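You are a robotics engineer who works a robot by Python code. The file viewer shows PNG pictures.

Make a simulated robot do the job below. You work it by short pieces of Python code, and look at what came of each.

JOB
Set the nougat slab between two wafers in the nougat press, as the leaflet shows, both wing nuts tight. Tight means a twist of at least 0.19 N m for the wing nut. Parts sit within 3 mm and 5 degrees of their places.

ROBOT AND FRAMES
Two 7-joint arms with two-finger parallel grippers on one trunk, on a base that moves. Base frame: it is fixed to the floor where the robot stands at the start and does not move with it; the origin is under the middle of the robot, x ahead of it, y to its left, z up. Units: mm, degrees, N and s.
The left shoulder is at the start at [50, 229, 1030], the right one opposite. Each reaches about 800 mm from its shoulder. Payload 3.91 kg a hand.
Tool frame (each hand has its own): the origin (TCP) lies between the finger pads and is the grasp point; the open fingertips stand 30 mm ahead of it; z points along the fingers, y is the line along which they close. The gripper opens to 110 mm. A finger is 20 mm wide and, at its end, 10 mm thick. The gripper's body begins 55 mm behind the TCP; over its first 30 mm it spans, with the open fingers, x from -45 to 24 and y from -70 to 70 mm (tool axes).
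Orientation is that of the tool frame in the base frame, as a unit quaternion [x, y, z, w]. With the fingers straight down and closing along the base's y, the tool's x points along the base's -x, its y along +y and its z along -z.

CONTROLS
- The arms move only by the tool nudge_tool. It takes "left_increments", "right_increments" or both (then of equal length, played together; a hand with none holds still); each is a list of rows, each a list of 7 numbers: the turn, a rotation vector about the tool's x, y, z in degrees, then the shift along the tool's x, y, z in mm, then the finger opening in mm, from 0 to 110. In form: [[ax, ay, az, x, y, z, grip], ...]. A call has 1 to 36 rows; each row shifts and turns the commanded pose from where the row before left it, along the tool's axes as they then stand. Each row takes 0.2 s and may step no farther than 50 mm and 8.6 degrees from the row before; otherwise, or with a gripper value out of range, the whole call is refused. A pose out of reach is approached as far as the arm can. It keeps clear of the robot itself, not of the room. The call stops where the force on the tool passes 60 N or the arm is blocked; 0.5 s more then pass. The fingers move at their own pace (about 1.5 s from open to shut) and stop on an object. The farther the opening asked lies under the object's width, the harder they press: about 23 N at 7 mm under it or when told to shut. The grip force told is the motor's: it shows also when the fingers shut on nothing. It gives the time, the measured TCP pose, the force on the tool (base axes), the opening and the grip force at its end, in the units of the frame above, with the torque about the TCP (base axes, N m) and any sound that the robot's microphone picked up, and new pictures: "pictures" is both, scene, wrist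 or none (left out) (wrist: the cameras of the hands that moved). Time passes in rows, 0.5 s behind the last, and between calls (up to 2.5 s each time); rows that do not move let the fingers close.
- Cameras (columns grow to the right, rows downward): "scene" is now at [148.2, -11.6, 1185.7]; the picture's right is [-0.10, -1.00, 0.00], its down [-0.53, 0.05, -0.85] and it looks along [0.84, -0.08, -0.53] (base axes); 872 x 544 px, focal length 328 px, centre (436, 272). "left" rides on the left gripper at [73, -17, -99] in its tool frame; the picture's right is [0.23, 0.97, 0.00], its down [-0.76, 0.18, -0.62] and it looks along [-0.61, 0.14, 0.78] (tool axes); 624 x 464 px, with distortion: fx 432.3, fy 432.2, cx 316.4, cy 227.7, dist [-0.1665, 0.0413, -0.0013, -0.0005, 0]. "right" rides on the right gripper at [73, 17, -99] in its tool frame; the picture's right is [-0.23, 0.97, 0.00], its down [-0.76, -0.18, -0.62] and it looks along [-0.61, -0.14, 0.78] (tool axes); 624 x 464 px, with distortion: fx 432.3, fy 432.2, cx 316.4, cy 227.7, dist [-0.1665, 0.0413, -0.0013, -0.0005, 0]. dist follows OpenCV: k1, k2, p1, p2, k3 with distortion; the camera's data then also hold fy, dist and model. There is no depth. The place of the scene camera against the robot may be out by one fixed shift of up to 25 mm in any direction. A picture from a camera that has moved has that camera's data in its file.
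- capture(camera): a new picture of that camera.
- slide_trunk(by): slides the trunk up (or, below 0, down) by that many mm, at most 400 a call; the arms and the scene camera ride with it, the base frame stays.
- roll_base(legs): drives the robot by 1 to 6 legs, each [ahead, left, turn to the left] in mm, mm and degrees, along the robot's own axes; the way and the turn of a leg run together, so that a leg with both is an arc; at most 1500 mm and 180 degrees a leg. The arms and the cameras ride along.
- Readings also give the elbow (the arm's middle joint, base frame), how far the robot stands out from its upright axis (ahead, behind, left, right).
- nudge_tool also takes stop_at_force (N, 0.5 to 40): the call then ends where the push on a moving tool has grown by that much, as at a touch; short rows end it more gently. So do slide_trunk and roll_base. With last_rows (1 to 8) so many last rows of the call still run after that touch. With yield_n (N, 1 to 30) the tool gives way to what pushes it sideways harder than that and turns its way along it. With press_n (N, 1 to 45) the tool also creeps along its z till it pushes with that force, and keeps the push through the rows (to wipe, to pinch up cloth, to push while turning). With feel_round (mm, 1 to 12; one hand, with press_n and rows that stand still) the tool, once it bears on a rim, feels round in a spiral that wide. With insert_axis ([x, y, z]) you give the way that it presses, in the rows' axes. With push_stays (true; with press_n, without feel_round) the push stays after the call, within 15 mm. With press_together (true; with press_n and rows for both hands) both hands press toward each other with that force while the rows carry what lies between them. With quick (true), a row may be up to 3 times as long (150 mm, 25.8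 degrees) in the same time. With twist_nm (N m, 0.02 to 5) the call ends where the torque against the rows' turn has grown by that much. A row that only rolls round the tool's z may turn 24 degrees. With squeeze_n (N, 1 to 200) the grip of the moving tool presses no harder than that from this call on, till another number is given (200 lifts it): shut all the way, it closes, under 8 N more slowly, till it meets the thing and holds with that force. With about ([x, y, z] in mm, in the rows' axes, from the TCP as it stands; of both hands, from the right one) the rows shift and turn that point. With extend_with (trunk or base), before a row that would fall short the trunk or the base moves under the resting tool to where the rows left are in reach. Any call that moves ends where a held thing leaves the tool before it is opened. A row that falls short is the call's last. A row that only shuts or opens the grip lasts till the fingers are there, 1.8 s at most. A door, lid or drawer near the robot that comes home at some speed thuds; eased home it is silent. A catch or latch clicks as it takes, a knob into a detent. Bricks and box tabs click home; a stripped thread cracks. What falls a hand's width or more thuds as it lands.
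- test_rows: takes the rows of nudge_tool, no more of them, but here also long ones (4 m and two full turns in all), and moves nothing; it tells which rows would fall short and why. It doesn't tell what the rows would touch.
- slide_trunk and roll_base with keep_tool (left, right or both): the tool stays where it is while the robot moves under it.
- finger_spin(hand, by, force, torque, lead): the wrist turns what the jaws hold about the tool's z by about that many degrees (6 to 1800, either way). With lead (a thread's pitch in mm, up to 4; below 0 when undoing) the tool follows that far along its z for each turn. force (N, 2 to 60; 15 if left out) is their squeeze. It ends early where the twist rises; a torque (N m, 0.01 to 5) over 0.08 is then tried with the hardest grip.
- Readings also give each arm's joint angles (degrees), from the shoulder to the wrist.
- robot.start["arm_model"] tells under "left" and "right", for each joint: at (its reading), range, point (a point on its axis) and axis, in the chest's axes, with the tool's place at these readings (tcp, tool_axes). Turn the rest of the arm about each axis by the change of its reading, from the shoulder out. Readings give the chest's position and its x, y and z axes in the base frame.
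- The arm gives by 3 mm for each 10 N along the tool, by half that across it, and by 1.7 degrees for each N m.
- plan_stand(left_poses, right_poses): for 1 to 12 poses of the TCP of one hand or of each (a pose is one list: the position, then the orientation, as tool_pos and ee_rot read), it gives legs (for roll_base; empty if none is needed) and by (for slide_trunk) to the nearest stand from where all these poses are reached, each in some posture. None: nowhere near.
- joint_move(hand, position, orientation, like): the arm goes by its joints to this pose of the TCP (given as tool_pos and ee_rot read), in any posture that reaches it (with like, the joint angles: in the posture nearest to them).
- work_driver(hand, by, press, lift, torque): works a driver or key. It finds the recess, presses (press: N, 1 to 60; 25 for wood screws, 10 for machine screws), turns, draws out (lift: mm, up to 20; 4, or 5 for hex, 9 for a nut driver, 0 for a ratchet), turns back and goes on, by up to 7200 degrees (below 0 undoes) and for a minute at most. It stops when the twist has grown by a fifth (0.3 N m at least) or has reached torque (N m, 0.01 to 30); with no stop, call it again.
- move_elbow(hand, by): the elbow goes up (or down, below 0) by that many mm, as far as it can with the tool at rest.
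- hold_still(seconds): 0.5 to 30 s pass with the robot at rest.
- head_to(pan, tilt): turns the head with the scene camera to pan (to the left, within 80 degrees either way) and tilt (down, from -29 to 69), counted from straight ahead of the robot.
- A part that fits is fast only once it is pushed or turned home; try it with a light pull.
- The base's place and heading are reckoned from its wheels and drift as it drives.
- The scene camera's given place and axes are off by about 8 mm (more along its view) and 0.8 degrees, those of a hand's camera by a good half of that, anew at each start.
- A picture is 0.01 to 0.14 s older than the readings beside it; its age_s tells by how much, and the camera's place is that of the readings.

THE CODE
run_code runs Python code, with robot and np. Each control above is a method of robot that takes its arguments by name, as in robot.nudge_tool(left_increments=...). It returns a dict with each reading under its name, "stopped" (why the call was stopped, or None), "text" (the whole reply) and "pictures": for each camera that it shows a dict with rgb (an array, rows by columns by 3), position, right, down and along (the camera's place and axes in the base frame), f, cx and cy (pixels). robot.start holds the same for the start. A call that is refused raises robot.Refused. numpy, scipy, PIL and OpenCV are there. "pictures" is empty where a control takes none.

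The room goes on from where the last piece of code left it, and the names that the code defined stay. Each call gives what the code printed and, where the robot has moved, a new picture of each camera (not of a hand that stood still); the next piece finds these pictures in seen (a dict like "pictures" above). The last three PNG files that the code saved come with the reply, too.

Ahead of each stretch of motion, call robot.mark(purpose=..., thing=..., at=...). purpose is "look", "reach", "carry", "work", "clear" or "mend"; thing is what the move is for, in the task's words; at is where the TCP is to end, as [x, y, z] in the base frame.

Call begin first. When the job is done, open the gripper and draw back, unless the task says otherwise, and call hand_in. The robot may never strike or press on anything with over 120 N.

Request:
begin()

```text
The code runs in /workdir/runs/start0.
time: 0.0
left_tool_pos: [415.2, -27.6, 1143.5]
left_ee_rot: [-0.001, 1.0, 0.0, 0.0]
left_wrist_force: [0.2, -0.8, -0.7]
left_torque: [0.0, -0.01, 0.03]
left_opening: 109.9
left_finger_force: 0.2
left_joint angles: [121.9, 1.9, -76.7, 63.5, -65.3, 115.2, -109.0]
left_elbow: [310.8, 221.8, 1197.1]
right_tool_pos: [305.8, -320.4, 1213.5]
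right_ee_rot: [0.0, 1.0, 0.0, 0.0]
right_wrist_force: [0.6, -0.2, -0.7]
right_torque: [-0.01, -0.04, -0.02]
right_opening: 109.8
right_finger_force: 0.1
right_joint angles: [2.9, 139.5, 31.0, 89.5, 145.0, -112.6, 24.7]
right_elbow: [56.3, -422.6, 1271.1]
trunk travel left (down, up): [-250.0, 253.0]
robot x, y, heading: [3.5, -0.2, -0.1]
stands out: [461.0, 295.0, 295.0, 495.0]
chest position: [-0.7, -0.1, 1030.2]
chest axes: [[1.0, 0.0, 0.0], [0.0, 1.0, 0.0], [0.0, 0.0, 1.0]]
head pan, tilt: [-5.6, 32.2]
at 0 s; pictures: scene, right, left
```

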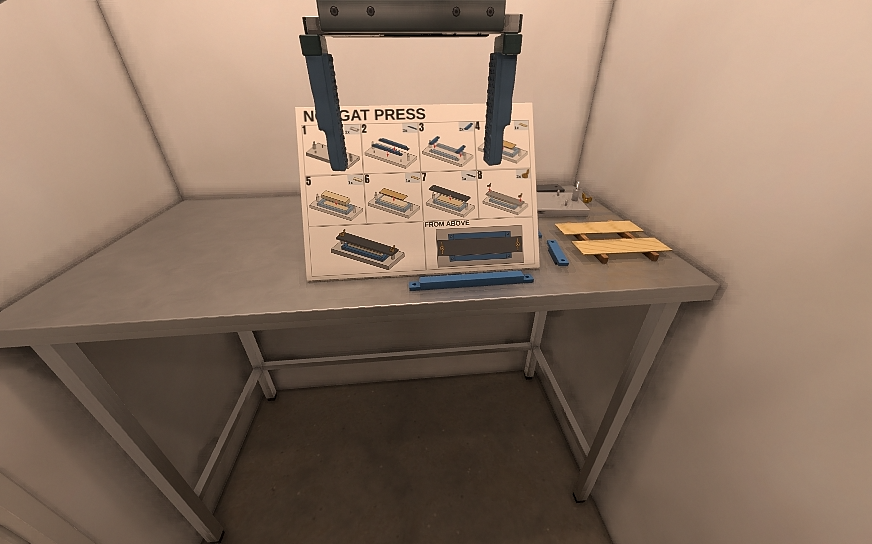

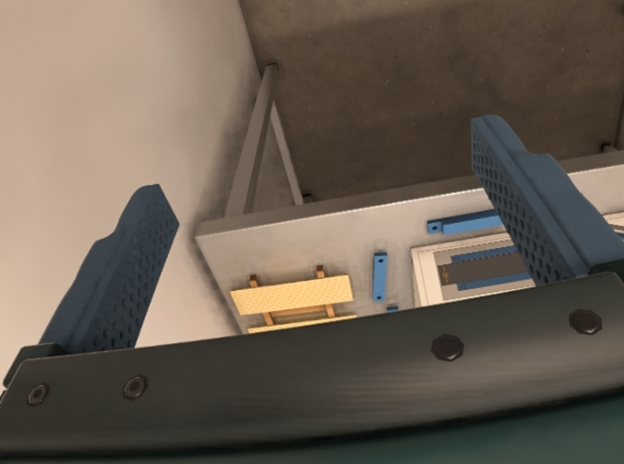

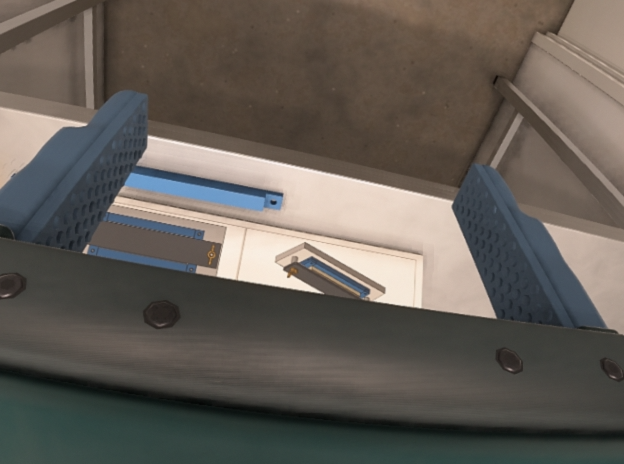

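```python
from PIL import Image
import cv2
print(robot.start.keys())
P=robot.start['pictures']
for k,v in P.items():
    print(k,{a:b for a,b in v.items() if a!='rgb'})
im=P['scene']['rgb']
def crop(im,x0,y0,x1,y1,s,name):
    c=cv2.resize(np.ascontiguousarray(im[y0:y1,x0:x1]),None,fx=s,fy=s,interpolation=cv2.INTER_CUBIC)
    Image.fromarray(c).save(name)
crop(im,285,95,555,300,5,'a.png')
crop(im,500,160,720,310,6,'b.png')
print(robot.start['arm_model'])
```

```text
dict_keys(['stopped', 'text', 'time', 'left_tool_pos', 'left_ee_rot', 'left_wrist_force', 'left_torque', 'left_opening', 'left_finger_force', 'left_joint angles', 'left_elbow', 'right_tool_pos', 'right_ee_rot', 'right_wrist_force', 'right_torque', 'right_opening', 'right_finger_force', 'right_joint angles', 'right_elbow', 'trunk travel left (down, up)', 'robot x, y, heading', 'stands out', 'chest position', 'chest axes', 'head pan, tilt', 'pictures', 'arm_model'])
scene {'position': array([ 148.2,  -11.6, 1185.7]), 'right': array([-0.0972, -0.9953,  0.    ]), 'down': array([-0.5297,  0.0517, -0.8466]), 'along': array([ 0.8426, -0.0823, -0.5322]), 'f': 327.7, 'cx': 436.0, 'cy': 272.0, 'age_s': 0.104}
right {'position': array([ 233.5, -303.7, 1311.5]), 'right': array([ 2.276e-01,  9.737e-01, -1.000e-04]), 'down': array([ 0.7613, -0.1779,  0.6236]), 'along': array([ 0.6072, -0.142 , -0.7818]), 'f': 432.3, 'cx': 316.4, 'cy': 227.7, 'fy': 432.2, 'dist': array([-0.1665,  0.0413, -0.0013, -0.0005,  0.    ]), 'model': 'radial', 'age_s': 0.099}
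left {'position': array([ 344. ,  -45.4, 1242.8]), 'right': array([-2.284e-01,  9.736e-01, -8.000e-04]), 'down': array([0.7612, 0.1791, 0.6234]), 'along': array([ 0.607 ,  0.1418, -0.782 ]), 'f': 432.3, 'cx': 316.4, 'cy': 227.7, 'fy': 432.2, 'dist': array([-0.1665,  0.0413, -0.0013, -0.0005,  0.    ]), 'model': 'radial', 'age_s': 0.094}
{'left': {'at': [121.91, 1.86, -76.74, 63.45, -65.31, 115.16, -108.99], 'range': [[-66.0, 170.0], [-23.0, 147.0], [-147.0, 147.0], [2.0, 144.0], [-164.0, 164.0], [-115.0, 115.0], [-172.0, 172.0]], 'point': [[50.0, 164.6, 0.0], [50.0, 229.0, 0.0], [128.9, 232.0, 49.1], [311.1, 219.6, 168.0], [355.4, 146.7, 216.4], [415.5, -27.9, 303.1], [415.5, -27.9, 248.1]], 'axis': [[0.0, -1.0, 0.0], [-0.5286, 0.0, 0.8489], [-0.8484, -0.0324, -0.5283], [0.5208, -0.2293, -0.8223], [-0.2946, 0.8558, -0.4253], [0.9455, 0.3256, 0.0001], [-0.0001, 0.0001, 1.0]], 'slides': [False, False, False, False, False, False, False], 'tcp': [415.6, -27.9, 113.1], 'tool_axes': [[-1.0, -0.0002, -0.0001], [-0.0002, 1.0, -0.0001], [0.0001, -0.0001, -1.0]]}, 'right': {'at': [2.9, 139.47, 31.05, 89.49, 144.96, -112.63, 24.74], 'range': [[-66.0, 170.0], [-23.0, 147.0], [-147.0, 147.0], [2.0, 144.0], [-164.0, 164.0], [-115.0, 115.0], [-172.0, 172.0]], 'point': [[50.0, -164.6, 0.0], [50.0, -229.0, 0.0], [46.4, -289.4, 70.6], [54.8, -422.6, 242.9], [134.4, -398.6, 294.9], [305.4, -319.8, 373.5], [305.4, -319.8, 318.5]], 'axis': [[0.0, -1.0, 0.0], [-0.9987, 0.0, -0.0507], [-0.0385, -0.6499, 0.7591], [-0.5433, 0.6512, 0.5299], [0.8383, 0.3862, 0.385], [0.4184, -0.9082, -0.0001], [0.0001, 0.0001, -1.0]], 'slides': [False, False, False, False, False, False, False], 'tcp': [305.4, -319.8, 183.5], 'tool_axes': [[-1.0, 0.0, -0.0001], [0.0, 1.0, 0.0001], [0.0001, 0.0001, -1.0]]}}
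at 0 s; pictures: a.png, b.png
```

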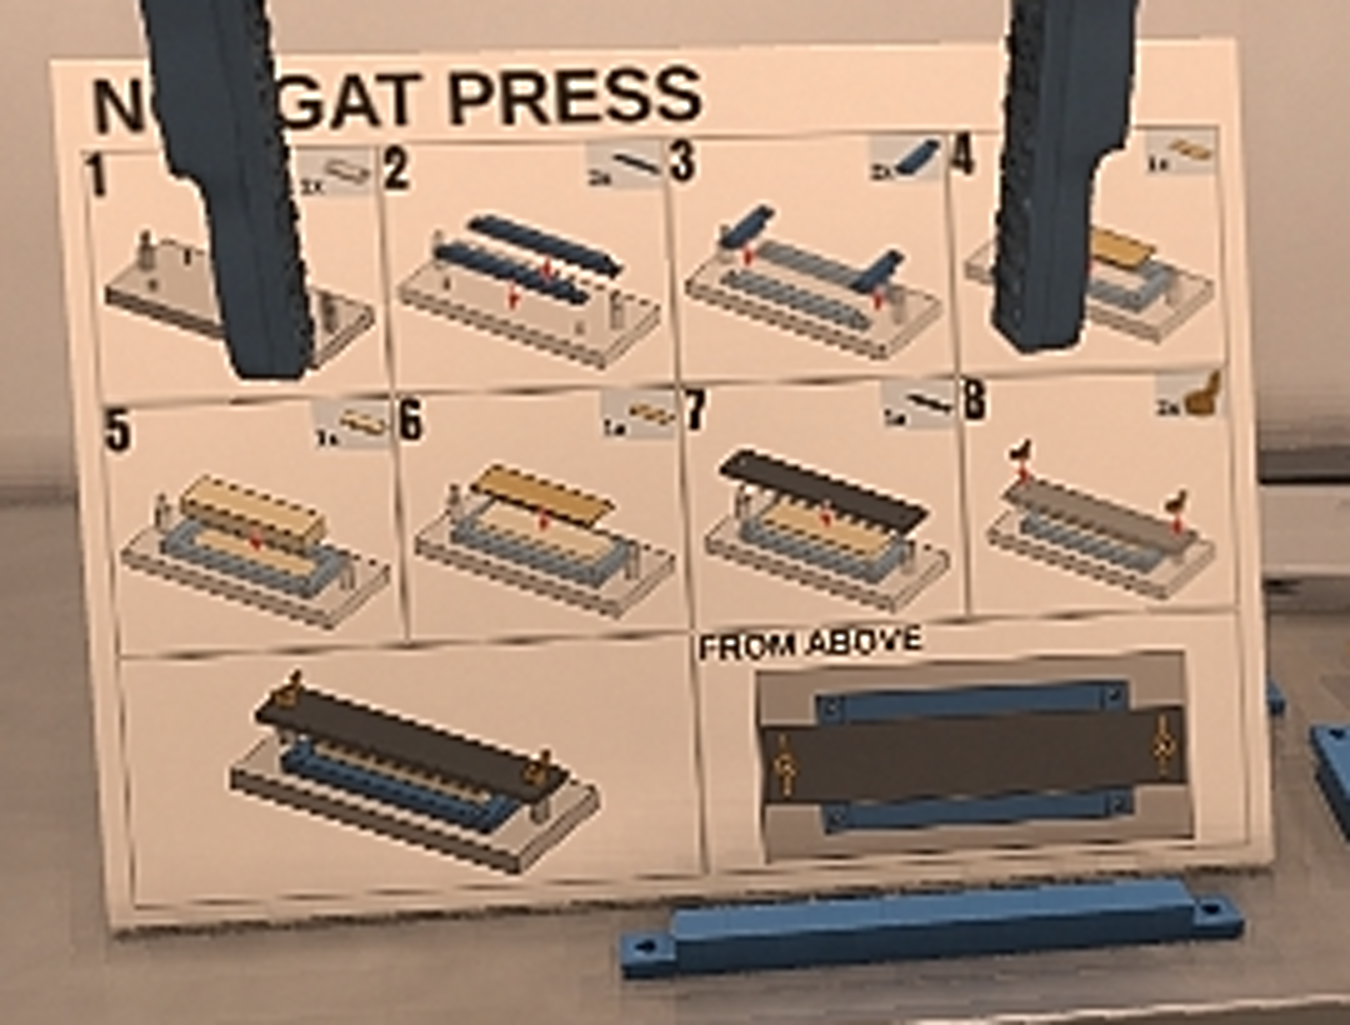

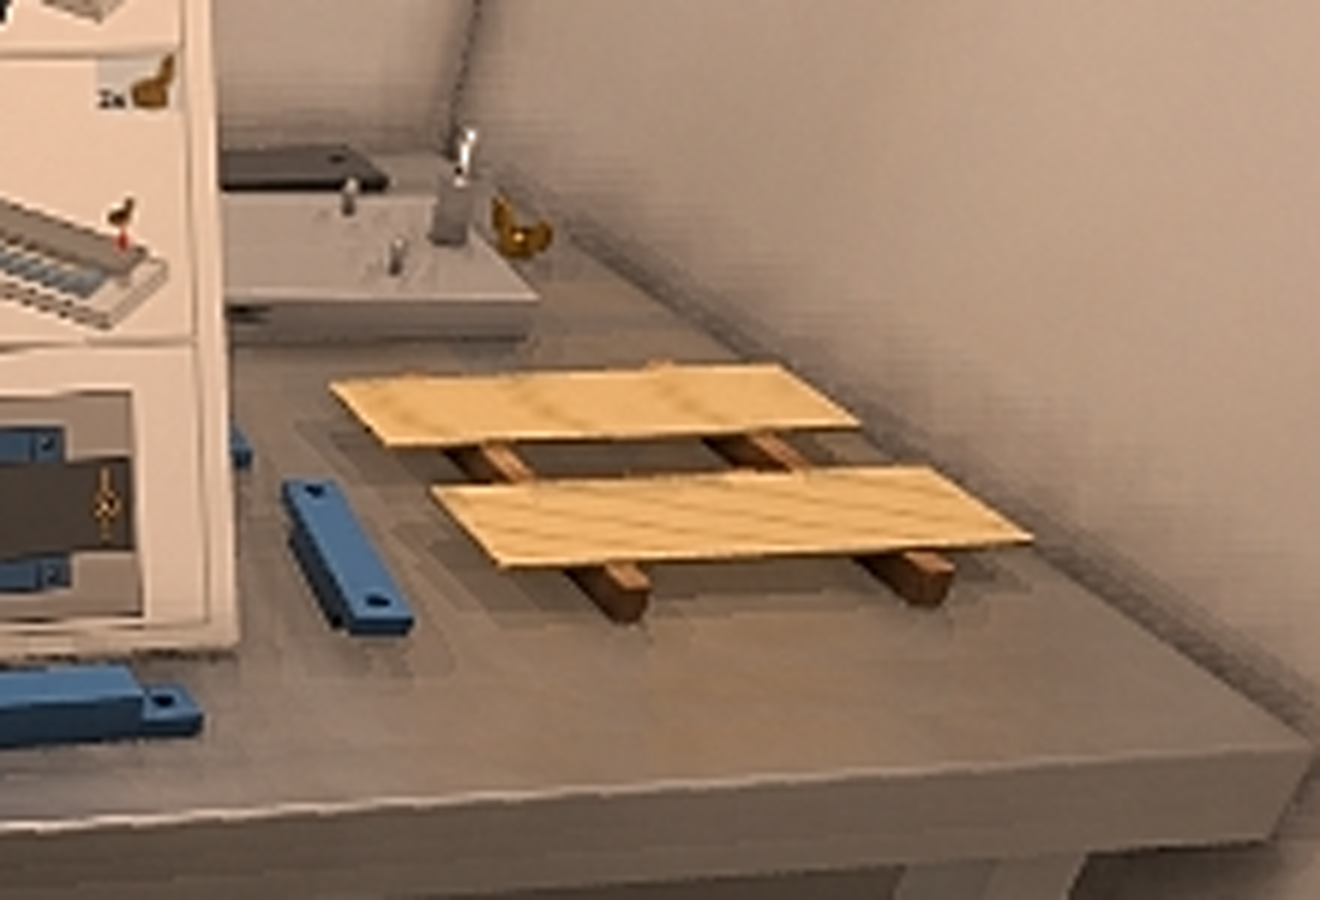

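```python
from scipy.spatial.transform import Rotation as R
np.set_printoptions(precision=1,suppress=True,linewidth=160)
def ray(c,u,v):
    if 'dist' in c:
        K=np.array([[c['f'],0,c['cx']],[0,c['fy'],c['cy']],[0,0,1]])
        p=cv2.undistortPointsIter(np.array([[[u,v]]],float),K,np.array(c['dist'],float),None,None,(3,50,1e-9))[0,0]
    else: p=[(u-c['cx'])/c['f'],(v-c['cy'])/c['f']]
    d=np.array(c['right'])*p[0]+np.array(c['down'])*p[1]+np.array(c['along'])
    return np.array(c['position'],float),d/np.linalg.norm(d)
def proj(c,X):
    X=np.atleast_2d(np.array(X,float))-np.array(c['position'])
    q=np.stack([X@c['right'],X@c['down'],X@c['along']],1)
    x=q[:,0]/q[:,2];y=q[:,1]/q[:,2]
    if 'dist' in c:
        k1,k2,p1,p2,k3=c['dist'];r2=x*x+y*y;g=1+k1*r2+k2*r2*r2+k3*r2**3
        x,y=x*g+2*p1*x*y+p2*(r2+2*x*x),y*g+p1*(r2+2*y*y)+2*p2*x*y
    return np.stack([c['cx']+c['f']*x,c['cy']+c.get('fy',c['f'])*y],1)
def onz(c,u,v,z):
    o,d=ray(c,u,v);return o+d*(z-o[2])/d[2]
def tri(*obs):
    A=np.zeros((3,3));b=np.zeros(3);rs=[ray(*o) for o in obs]
    for o,d in rs:
        M=np.eye(3)-np.outer(d,d);A+=M;b+=M@o
    X=np.linalg.solve(A,b)
    return X,[round(float(np.linalg.norm(np.cross(X-o,d))),1) for o,d in rs]
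S0,R0,L0=P['scene'],P['right'],P['left']
print('corner',tri((S0,719,285),(R0,196,235)))
print('wafer corner',tri((S0,672,250),(R0,230,291)))
print('wafer corner',tri((S0,583,254),(R0,349,276)))
print('short hole',tri((S0,563,260),(R0,380,260)))
print('long hole R',tri((S0,527.5,277),(R0,434,227)))
print('long hole L',tri((S0,414,284),(L0,273,201)))
print('leaflet BL',tri((S0,307,281),(L0,424,255)))
print('leaflet BR',tri((S0,539.5,267),(R0,411,249)))
crop(R0['rgb'],190,190,530,350,4,'a.png')
```

```text
corner (array([ 562.3, -546.6,  863.1]), [5.0, 5.0])
wafer corner (array([ 666.7, -533.3,  875.5]), [5.7, 5.7])
wafer corner (array([ 679.5, -356.7,  869.7]), [4.5, 4.5])
short hole (array([ 660.2, -308. ,  869.1]), [5.4, 5.4])
long hole R (array([ 625.9, -227.8,  858.4]), [4.6, 4.6])
long hole L (array([607.6, -24.9, 873. ]), [5.8, 5.8])
leaflet BL (array([655.2, 166.2, 858.5]), [4.7, 4.7])
leaflet BR (array([ 659. , -262.6,  857.8]), [4.4, 4.4])
at 0 s; pictures: a.png
```

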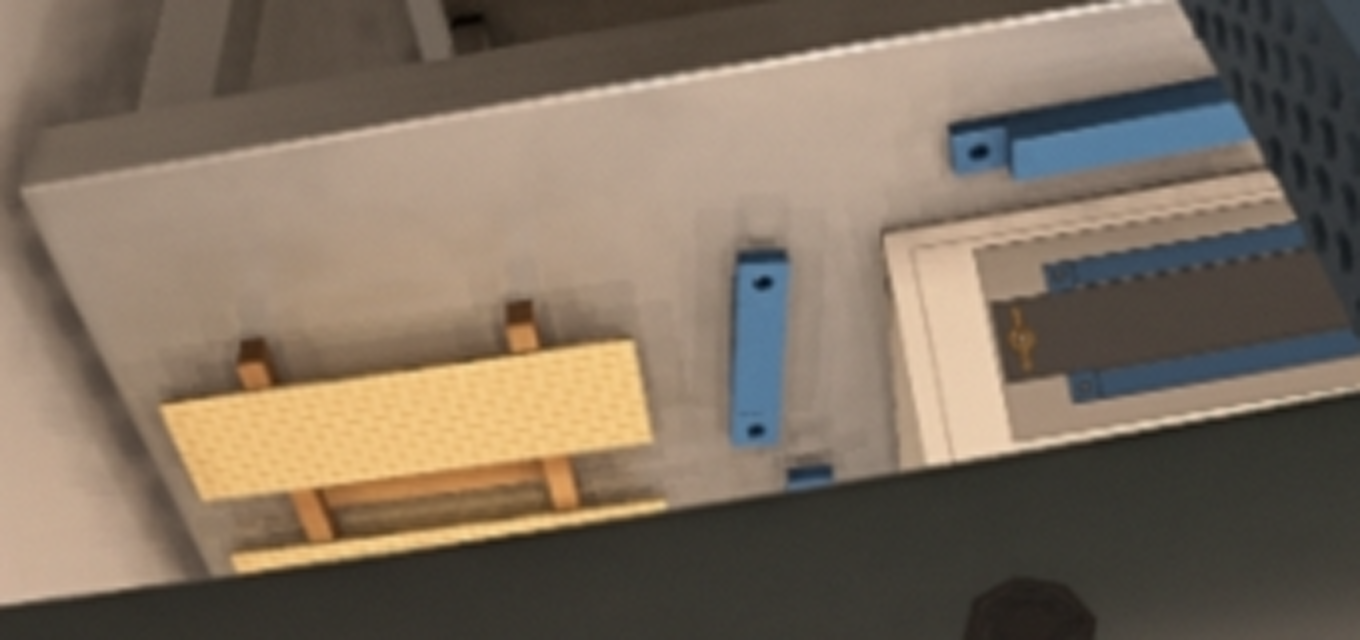

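```python
def ony(c,u,v,y):
    o,d=ray(c,u,v);return o+d*(y-o[1])/d[1]
zt=855
BL=onz(S0,307,281,zt);BR=onz(S0,539.5,267,zt);print(BL,BR)
print(ony(S0,295,106.5,BL[1]),ony(S0,533,102.5,BR[1]))
for n,(u,v) in dict(FR=(719,285),FL=(0,334),BLc=(184,200),BRc=(578,185),baseFR=(587.5,216),nut=(587,202),short2=(541,238)).items(): print(n,onz(S0,u,v,zt))
for n,(u,v) in dict(legL=(213,540),legR=(583,500),backL=(270,400),backR=(530,377)).items(): print(n,onz(S0,u,v,0))
print(robot.start['text'])
```

```text
[664.  173.5 855. ] [ 670.4 -264.7  855. ]
[ 814.9  173.5 1125.1] [ 830.3 -264.7 1126.6]
FR [ 579.4 -560.9  855. ]
FL [564.6 586.3 855. ]
BLc [1135.7  630.1  855. ]
BRc [1160.5 -578.8  855. ]
baseFR [ 906.1 -482.   855. ]
nut [1005.6 -531.1  855. ]
short2 [ 793.  -314.2  855. ]
legL [608.7 605.5   0. ]
legR [ 603.4 -532.7    0. ]
backL [1089.4  595.9    0. ]
backR [1100.  -529.9    0. ]
time: 0.0
left_tool_pos: [415.2, -27.6, 1143.5]
left_ee_rot: [-0.001, 1.0, 0.0, 0.0]
left_wrist_force: [0.2, -0.8, -0.7]
left_torque: [0.0, -0.01, 0.03]
left_opening: 109.9
left_finger_force: 0.2
left_joint angles: [121.9, 1.9, -76.7, 63.5, -65.3, 115.2, -109.0]
left_elbow: [310.8, 221.8, 1197.1]
right_tool_pos: [305.8, -320.4, 1213.5]
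right_ee_rot: [0.0, 1.0, 0.0, 0.0]
right_wrist_force: [0.6, -0.2, -0.7]
right_torque: [-0.01, -0.04, -0.02]
right_opening: 109.8
right_finger_force: 0.1
right_joint angles: [2.9, 139.5, 31.0, 89.5, 145.0, -112.6, 24.7]
right_elbow: [56.3, -422.6, 1271.1]
trunk travel left (down, up): [-250.0, 253.0]
robot x, y, heading: [3.5, -0.2, -0.1]
stands out: [461.0, 295.0, 295.0, 495.0]
chest position: [-0.7, -0.1, 1030.2]
chest axes: [[1.0, 0.0, 0.0], [0.0, 1.0, 0.0], [0.0, 0.0, 1.0]]
head pan, tilt: [-5.6, 32.2]
at 0 s; pictures: none, as the robot has not moved
```

```python
qd=[0,1,0,0]
for ps in ([[960,-350,890]],[[960,-450,900],[960,-200,900],[620,-120,870],[690,-450,880]],[[1080,-330,870]],[[1000,-100,870]],[[1005,-531,870]]):
    try:
        r=robot.plan_stand(right_poses=[p+qd for p in ps])
        print(ps, r if r is None else {k:v for k,v in r.items() if k!='pictures'})
    except Exception as e: print(ps,'ERR',e)
print([m for m in dir(robot) if not m.startswith('_')])
```

```text
[[960, -350, 890]] {'stopped': None, 'text': 'legs: [[375.0, -75.0, 0.0], [0.0, 0.0, 15.0]]\nby: 0.0', 'legs': [[375.0, -75.0, 0.0], [0.0, 0.0, 15.0]], 'by': 0.0}
[[960, -450, 900], [960, -200, 900], [620, -120, 870], [690, -450, 880]] {'stopped': None, 'text': 'legs: [[375.0, -150.0, 0.0], [0.0, 0.0, 15.0]]\nby: 0.0', 'legs': [[375.0, -150.0, 0.0], [0.0, 0.0, 15.0]], 'by': 0.0}
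[[1080, -330, 870]] {'stopped': None, 'text': 'legs: [[375.0, -225.0, 0.0], [0.0, 0.0, 90.0]]\nby: 0.0', 'legs': [[375.0, -225.0, 0.0], [0.0, 0.0, 90.0]], 'by': 0.0}
[[1000, -100, 870]] {'stopped': None, 'text': 'legs: [[375.0, 0.0, 0.0], [0.0, 0.0, 30.0]]\nby: 0.0', 'legs': [[375.0, 0.0, 0.0], [0.0, 0.0, 30.0]], 'by': 0.0}
[[1005, -531, 870]] {'stopped': None, 'text': 'legs: [[375.0, -225.0, 0.0], [0.0, 0.0, 30.0]]\nby: 0.0', 'legs': [[375.0, -225.0, 0.0], [0.0, 0.0, 30.0]], 'by': 0.0}
['Refused', 'start']
at 0 s; pictures: scene
```

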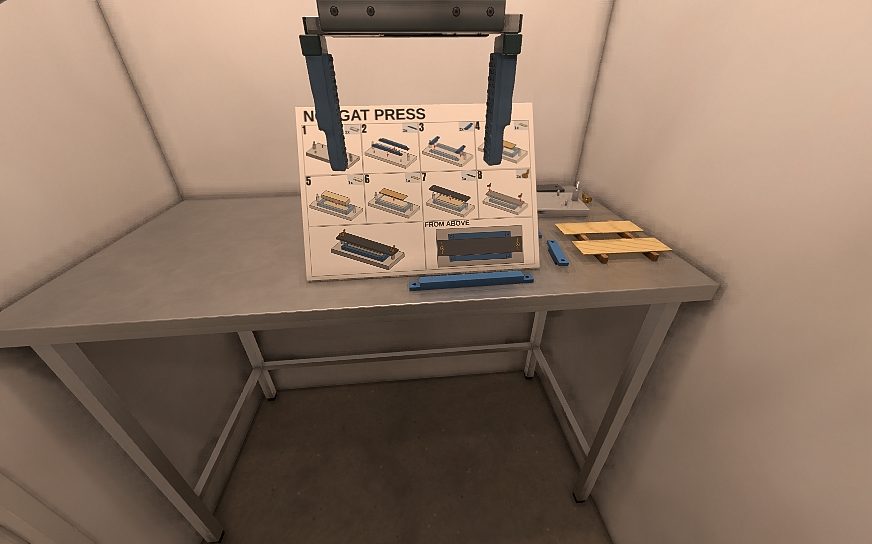

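```python
AM=robot.start['arm_model']
from scipy.optimize import least_squares
def fk(hand,q,chest=(np.zeros(3),np.eye(3))):
    m=AM[hand];Rr=np.eye(3);t=np.zeros(3);pts=[]
    for i in range(7):
        p=np.array(m['point'][i]);a=np.array(m['axis'][i]);a=a/np.linalg.norm(a)
        pts.append(Rr@p+t)
        Ri=R.from_rotvec(a*np.radians(q[i]-m['at'][i])).as_matrix()
        t=Rr@(p-Ri@p)+t;Rr=Rr@Ri
    tcp=Rr@np.array(m['tcp'])+t;Rt=Rr@np.array(m['tool_axes']).T
    c,C=chest
    return C@tcp+c,C@Rt,np.array(pts)@C.T+c
def chest_of(r): return np.array(r['chest position'],float),np.array(r['chest axes'],float).T
def chest_at(x,y,h,z): return np.array([x,y,z],float),R.from_euler('z',h,degrees=True).as_matrix()
def Rdown(yaw=0,tilt=0):
    # fingers down; yaw about base z from the standard (tool x = -x base)
    return R.from_euler('z',yaw,degrees=True).as_matrix()@np.diag([-1.,1,-1])@R.from_euler('y',tilt,degrees=True).as_matrix()
def ik(hand,p,Rt,chest,q0,w=0.02,elbow=None):
    rg=np.array(AM[hand]['range'])
    def f(q):
        a,b,pts=fk(hand,q,chest)
        e=[a-p,np.degrees(R.from_matrix(b@Rt.T).as_rotvec())*3,w*(q-q0)]
        if elbow is not None: e.append(0.02*(pts[3]-elbow))
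        return np.concatenate(e)
    s=least_squares(f,np.clip(q0,rg[:,0]+1.1,rg[:,1]-1.1),bounds=(rg[:,0]+1,rg[:,1]-1))
    a,b,pts=fk(hand,s.x,chest)
    return s.x,np.linalg.norm(a-p)+np.degrees(np.linalg.norm(R.from_matrix(b@Rt.T).as_rotvec()))*3,pts
st=robot.start
print(fk('right',st['right_joint angles'],chest_of(st)))
for n,(u,v) in dict(w1=(592,500),w2=(620,543),b1=(275,390),b2=(520,372)).items(): print(n,onz(S0,u,v,0))
rng=np.random.default_rng(0)
ch=chest_at(375,-150,0,1130)
rg=np.array(AM['right']['range'])
for yaw in (0,90,-90,180):
  print('yaw',yaw)
  for k in range(12):
    q0=rng.uniform(rg[:,0],rg[:,1])
    q,e,pts=ik('right',np.array([950,-350,900]),Rdown(yaw),ch,q0)
    if e<2: print(q,pts[3])
```

```text
(array([ 304.8, -319.8, 1213.6]), array([[-1., -0., -0.],
       [-0.,  1.,  0.],
       [ 0.,  0., -1.]]), array([[  49.3, -164.7, 1030.2],
       [  49.3, -229.1, 1030.2],
       [  45.7, -289.5, 1100.8],
       [  54.1, -422.6, 1273.2],
       [ 133.8, -398.6, 1325.1],
       [ 304.9, -319.9, 1403.6],
       [ 304.8, -319.8, 1348.6]]))
w1 [ 600.6 -561.6    0. ]
w2 [ 484.9 -587.4    0. ]
b1 [1139.2  590.9    0. ]
b2 [1132.2 -494.     0. ]
yaw 0
[  61.3   20.4  -41.8   68.3 -131.1  109.7 -151.3] [ 691.  -474.5 1001.1]
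[  76.9   29.3  -74.1   68.3 -104.1   94.4 -143.2] [ 698.7 -514.1 1072.1]
[  92.4   29.8 -102.2   68.3  -83.9   80.5 -142.2] [ 703.7 -516.  1137.4]
[  57.5   15.5  -31.4   68.3   38.  -114.    23.7] [ 688.4 -451.8  982.3]
[  57.5   15.5  -31.4   68.3   38.  -114.    23.8] [ 688.4 -451.8  982.3]
[  66.2   24.6  -53.    68.3   59.2 -104.5   32.6] [ 693.9 -493.3 1024.5]
yaw 90
[  57.5   15.5  -31.4   68.3   38.  -114.   -66.2] [ 688.4 -451.9  982.2]
[ 113.    16.8 -146.    68.3  -45.1   59.2  117.1] [ 707.7 -457.8 1231.8]
[ 57.  -22.   30.1  68.3 139.5 113.1  71.4] [ 678.7 -272.2  986.1]
[  57.5   15.5  -31.4   68.3   38.  -114.   -66.3] [ 688.4 -451.8  982.2]
yaw -90
[  59.3   18.   -36.6   68.3 -136.4  112.   -63.6] [ 689.7 -463.7  991.3]
[  57.5   15.5  -31.4   68.3   38.  -114.   113.8] [ 688.4 -451.8  982.2]
[  69.8   26.7  -60.4   68.3   65.4 -101.   124.5] [ 695.7 -502.7 1040.9]
[  57.5   15.5  -31.4   68.3   38.  -114.   113.7] [ 688.4 -451.8  982.2]
[  91.7   29.9 -101.    68.3   95.2  -81.1  127.9] [ 703.5 -516.5 1134.5]
yaw 180
[  83.8   30.3  -86.7   68.3   85.   -88.2 -142.1] [ 701.1 -518.4 1101.3]
[  86.2   30.4  -91.    68.3   88.   -86.1 -142. ] [ 701.9 -518.6 1111.3]
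[  99.2   27.8 -115.    68.3  -74.3   74.2   36.6] [ 705.5 -507.4 1166.7]
[ 57.  -22.   30.1  68.3 139.5 113.1 -18.6] [ 678.7 -272.2  986.1]
[  99.5   27.6 -115.7   68.3  106.3  -73.8 -143.5] [ 705.6 -506.7 1168.3]
[ 57.1 -22.   30.2  68.3 139.5 113.1 -18.6] [ 678.8 -272.2  986.2]
at 0 s; pictures: none, as the robot has not moved
```

```python
robot.mark(purpose='look',thing='leaflet and the parts behind it',at=[705,-68,1143])
r=robot.roll_base(legs=[[290,-40,0]])
print(r['text'])
S1=r['pictures']['scene']
```

```text
time: 2.3
left_tool_pos: [704.9, -68.4, 1143.2]
left_ee_rot: [-0.001, 1.0, 0.0, 0.0]
left_wrist_force: [0.7, 0.6, 0.0]
left_torque: [0.01, 0.02, -0.05]
left_opening: 109.9
left_finger_force: 0.2
left_joint angles: [121.9, 1.8, -76.7, 63.5, -65.3, 115.2, -109.0]
left_elbow: [600.3, 179.2, 1195.4]
right_tool_pos: [594.5, -359.4, 1213.2]
right_ee_rot: [0.0, 1.0, 0.0, 0.0]
right_wrist_force: [1.0, 0.1, 0.4]
right_torque: [0.02, -0.01, -0.02]
right_opening: 109.8
right_finger_force: 0.1
right_joint angles: [2.9, 139.5, 31.0, 89.5, 145.0, -112.6, 24.7]
right_elbow: [345.4, -461.5, 1274.5]
trunk travel left (down, up): [-250.0, 253.0]
robot x, y, heading: [287.0, -36.5, 0.1]
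stands out: [461.0, 295.0, 295.0, 495.0]
chest position: [289.3, -40.7, 1030.5]
chest axes: [[1.0, 0.0005, -0.0002], [-0.0005, 1.0, 0.0], [0.0002, 0.0, 1.0]]
head pan, tilt: [-5.6, 32.2]
at 2 s; pictures: scene, right, left
```

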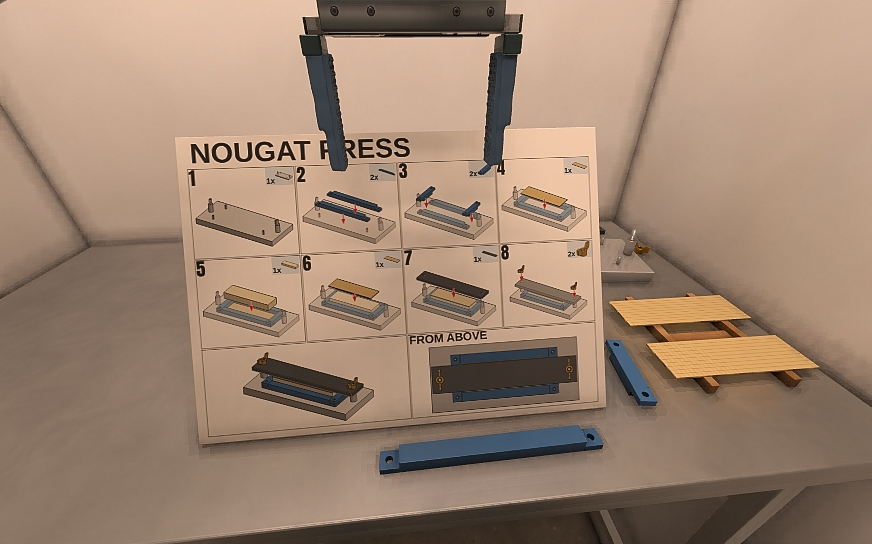

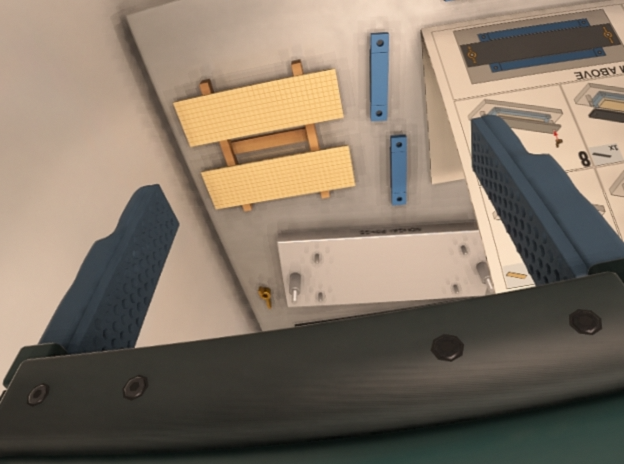

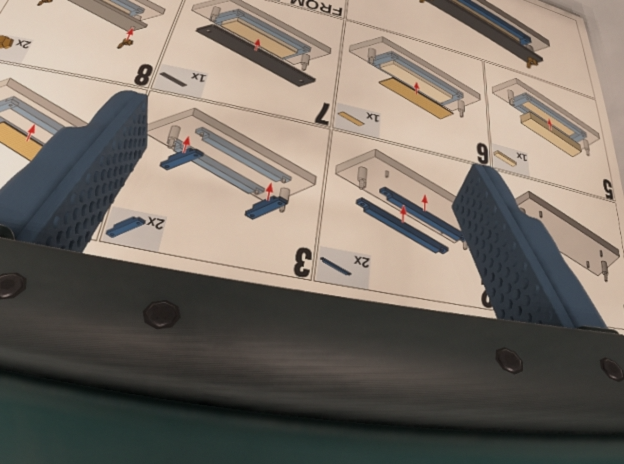

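```python
S1,R1,L1=seen['scene'],seen['right'],seen['left']
crop(S1['rgb'],180,150,400,350,6,'a.png')
crop(S1['rgb'],390,150,610,350,6,'b.png')
crop(S1['rgb'],230,330,620,480,4,'c.png')
```

```text
at 2 s; pictures: a.png, b.png, c.png
```

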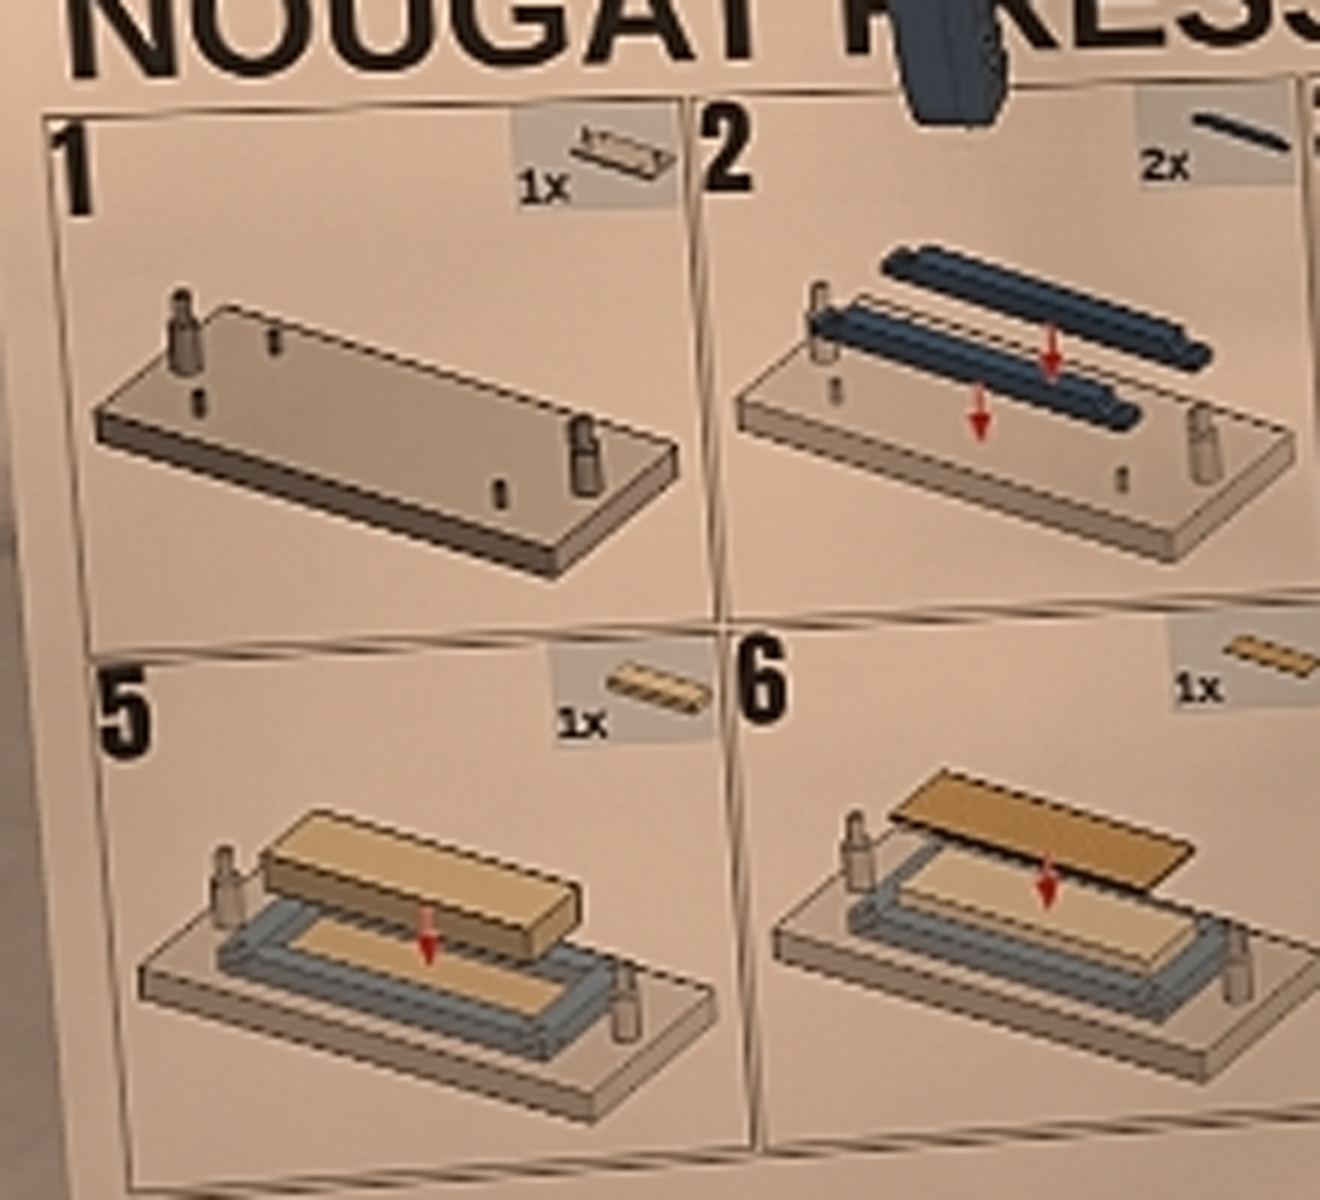

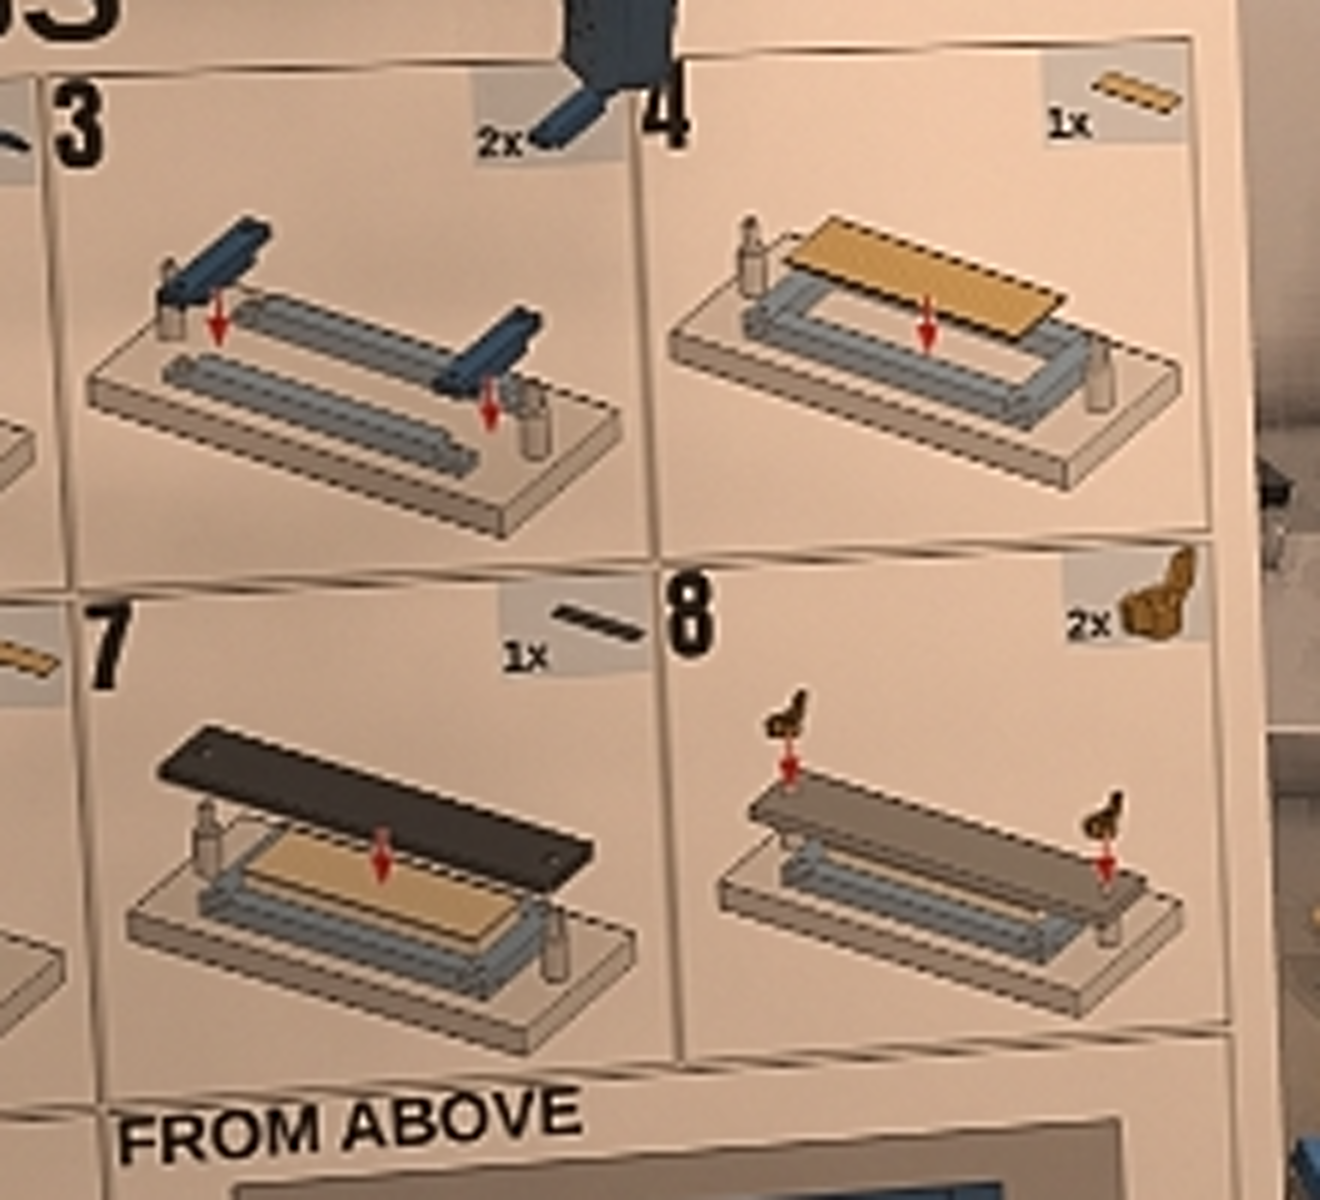

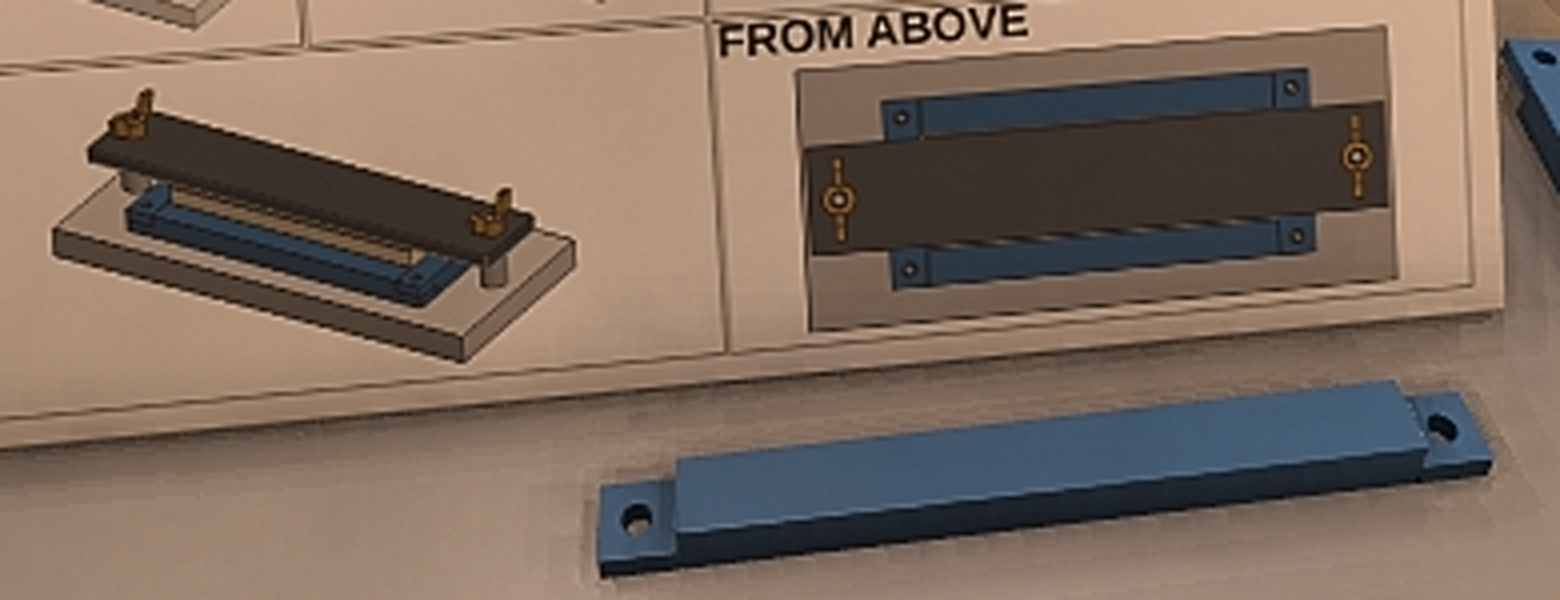

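```python
crop(L1['rgb'][::-1,::-1],0,150,624,464,2.5,'a.png')
crop(R1['rgb'],160,20,520,340,4,'b.png')
crop(S1['rgb'],590,210,830,420,5,'c.png')
```

```text
at 2 s; pictures: a.png, b.png, c.png
```

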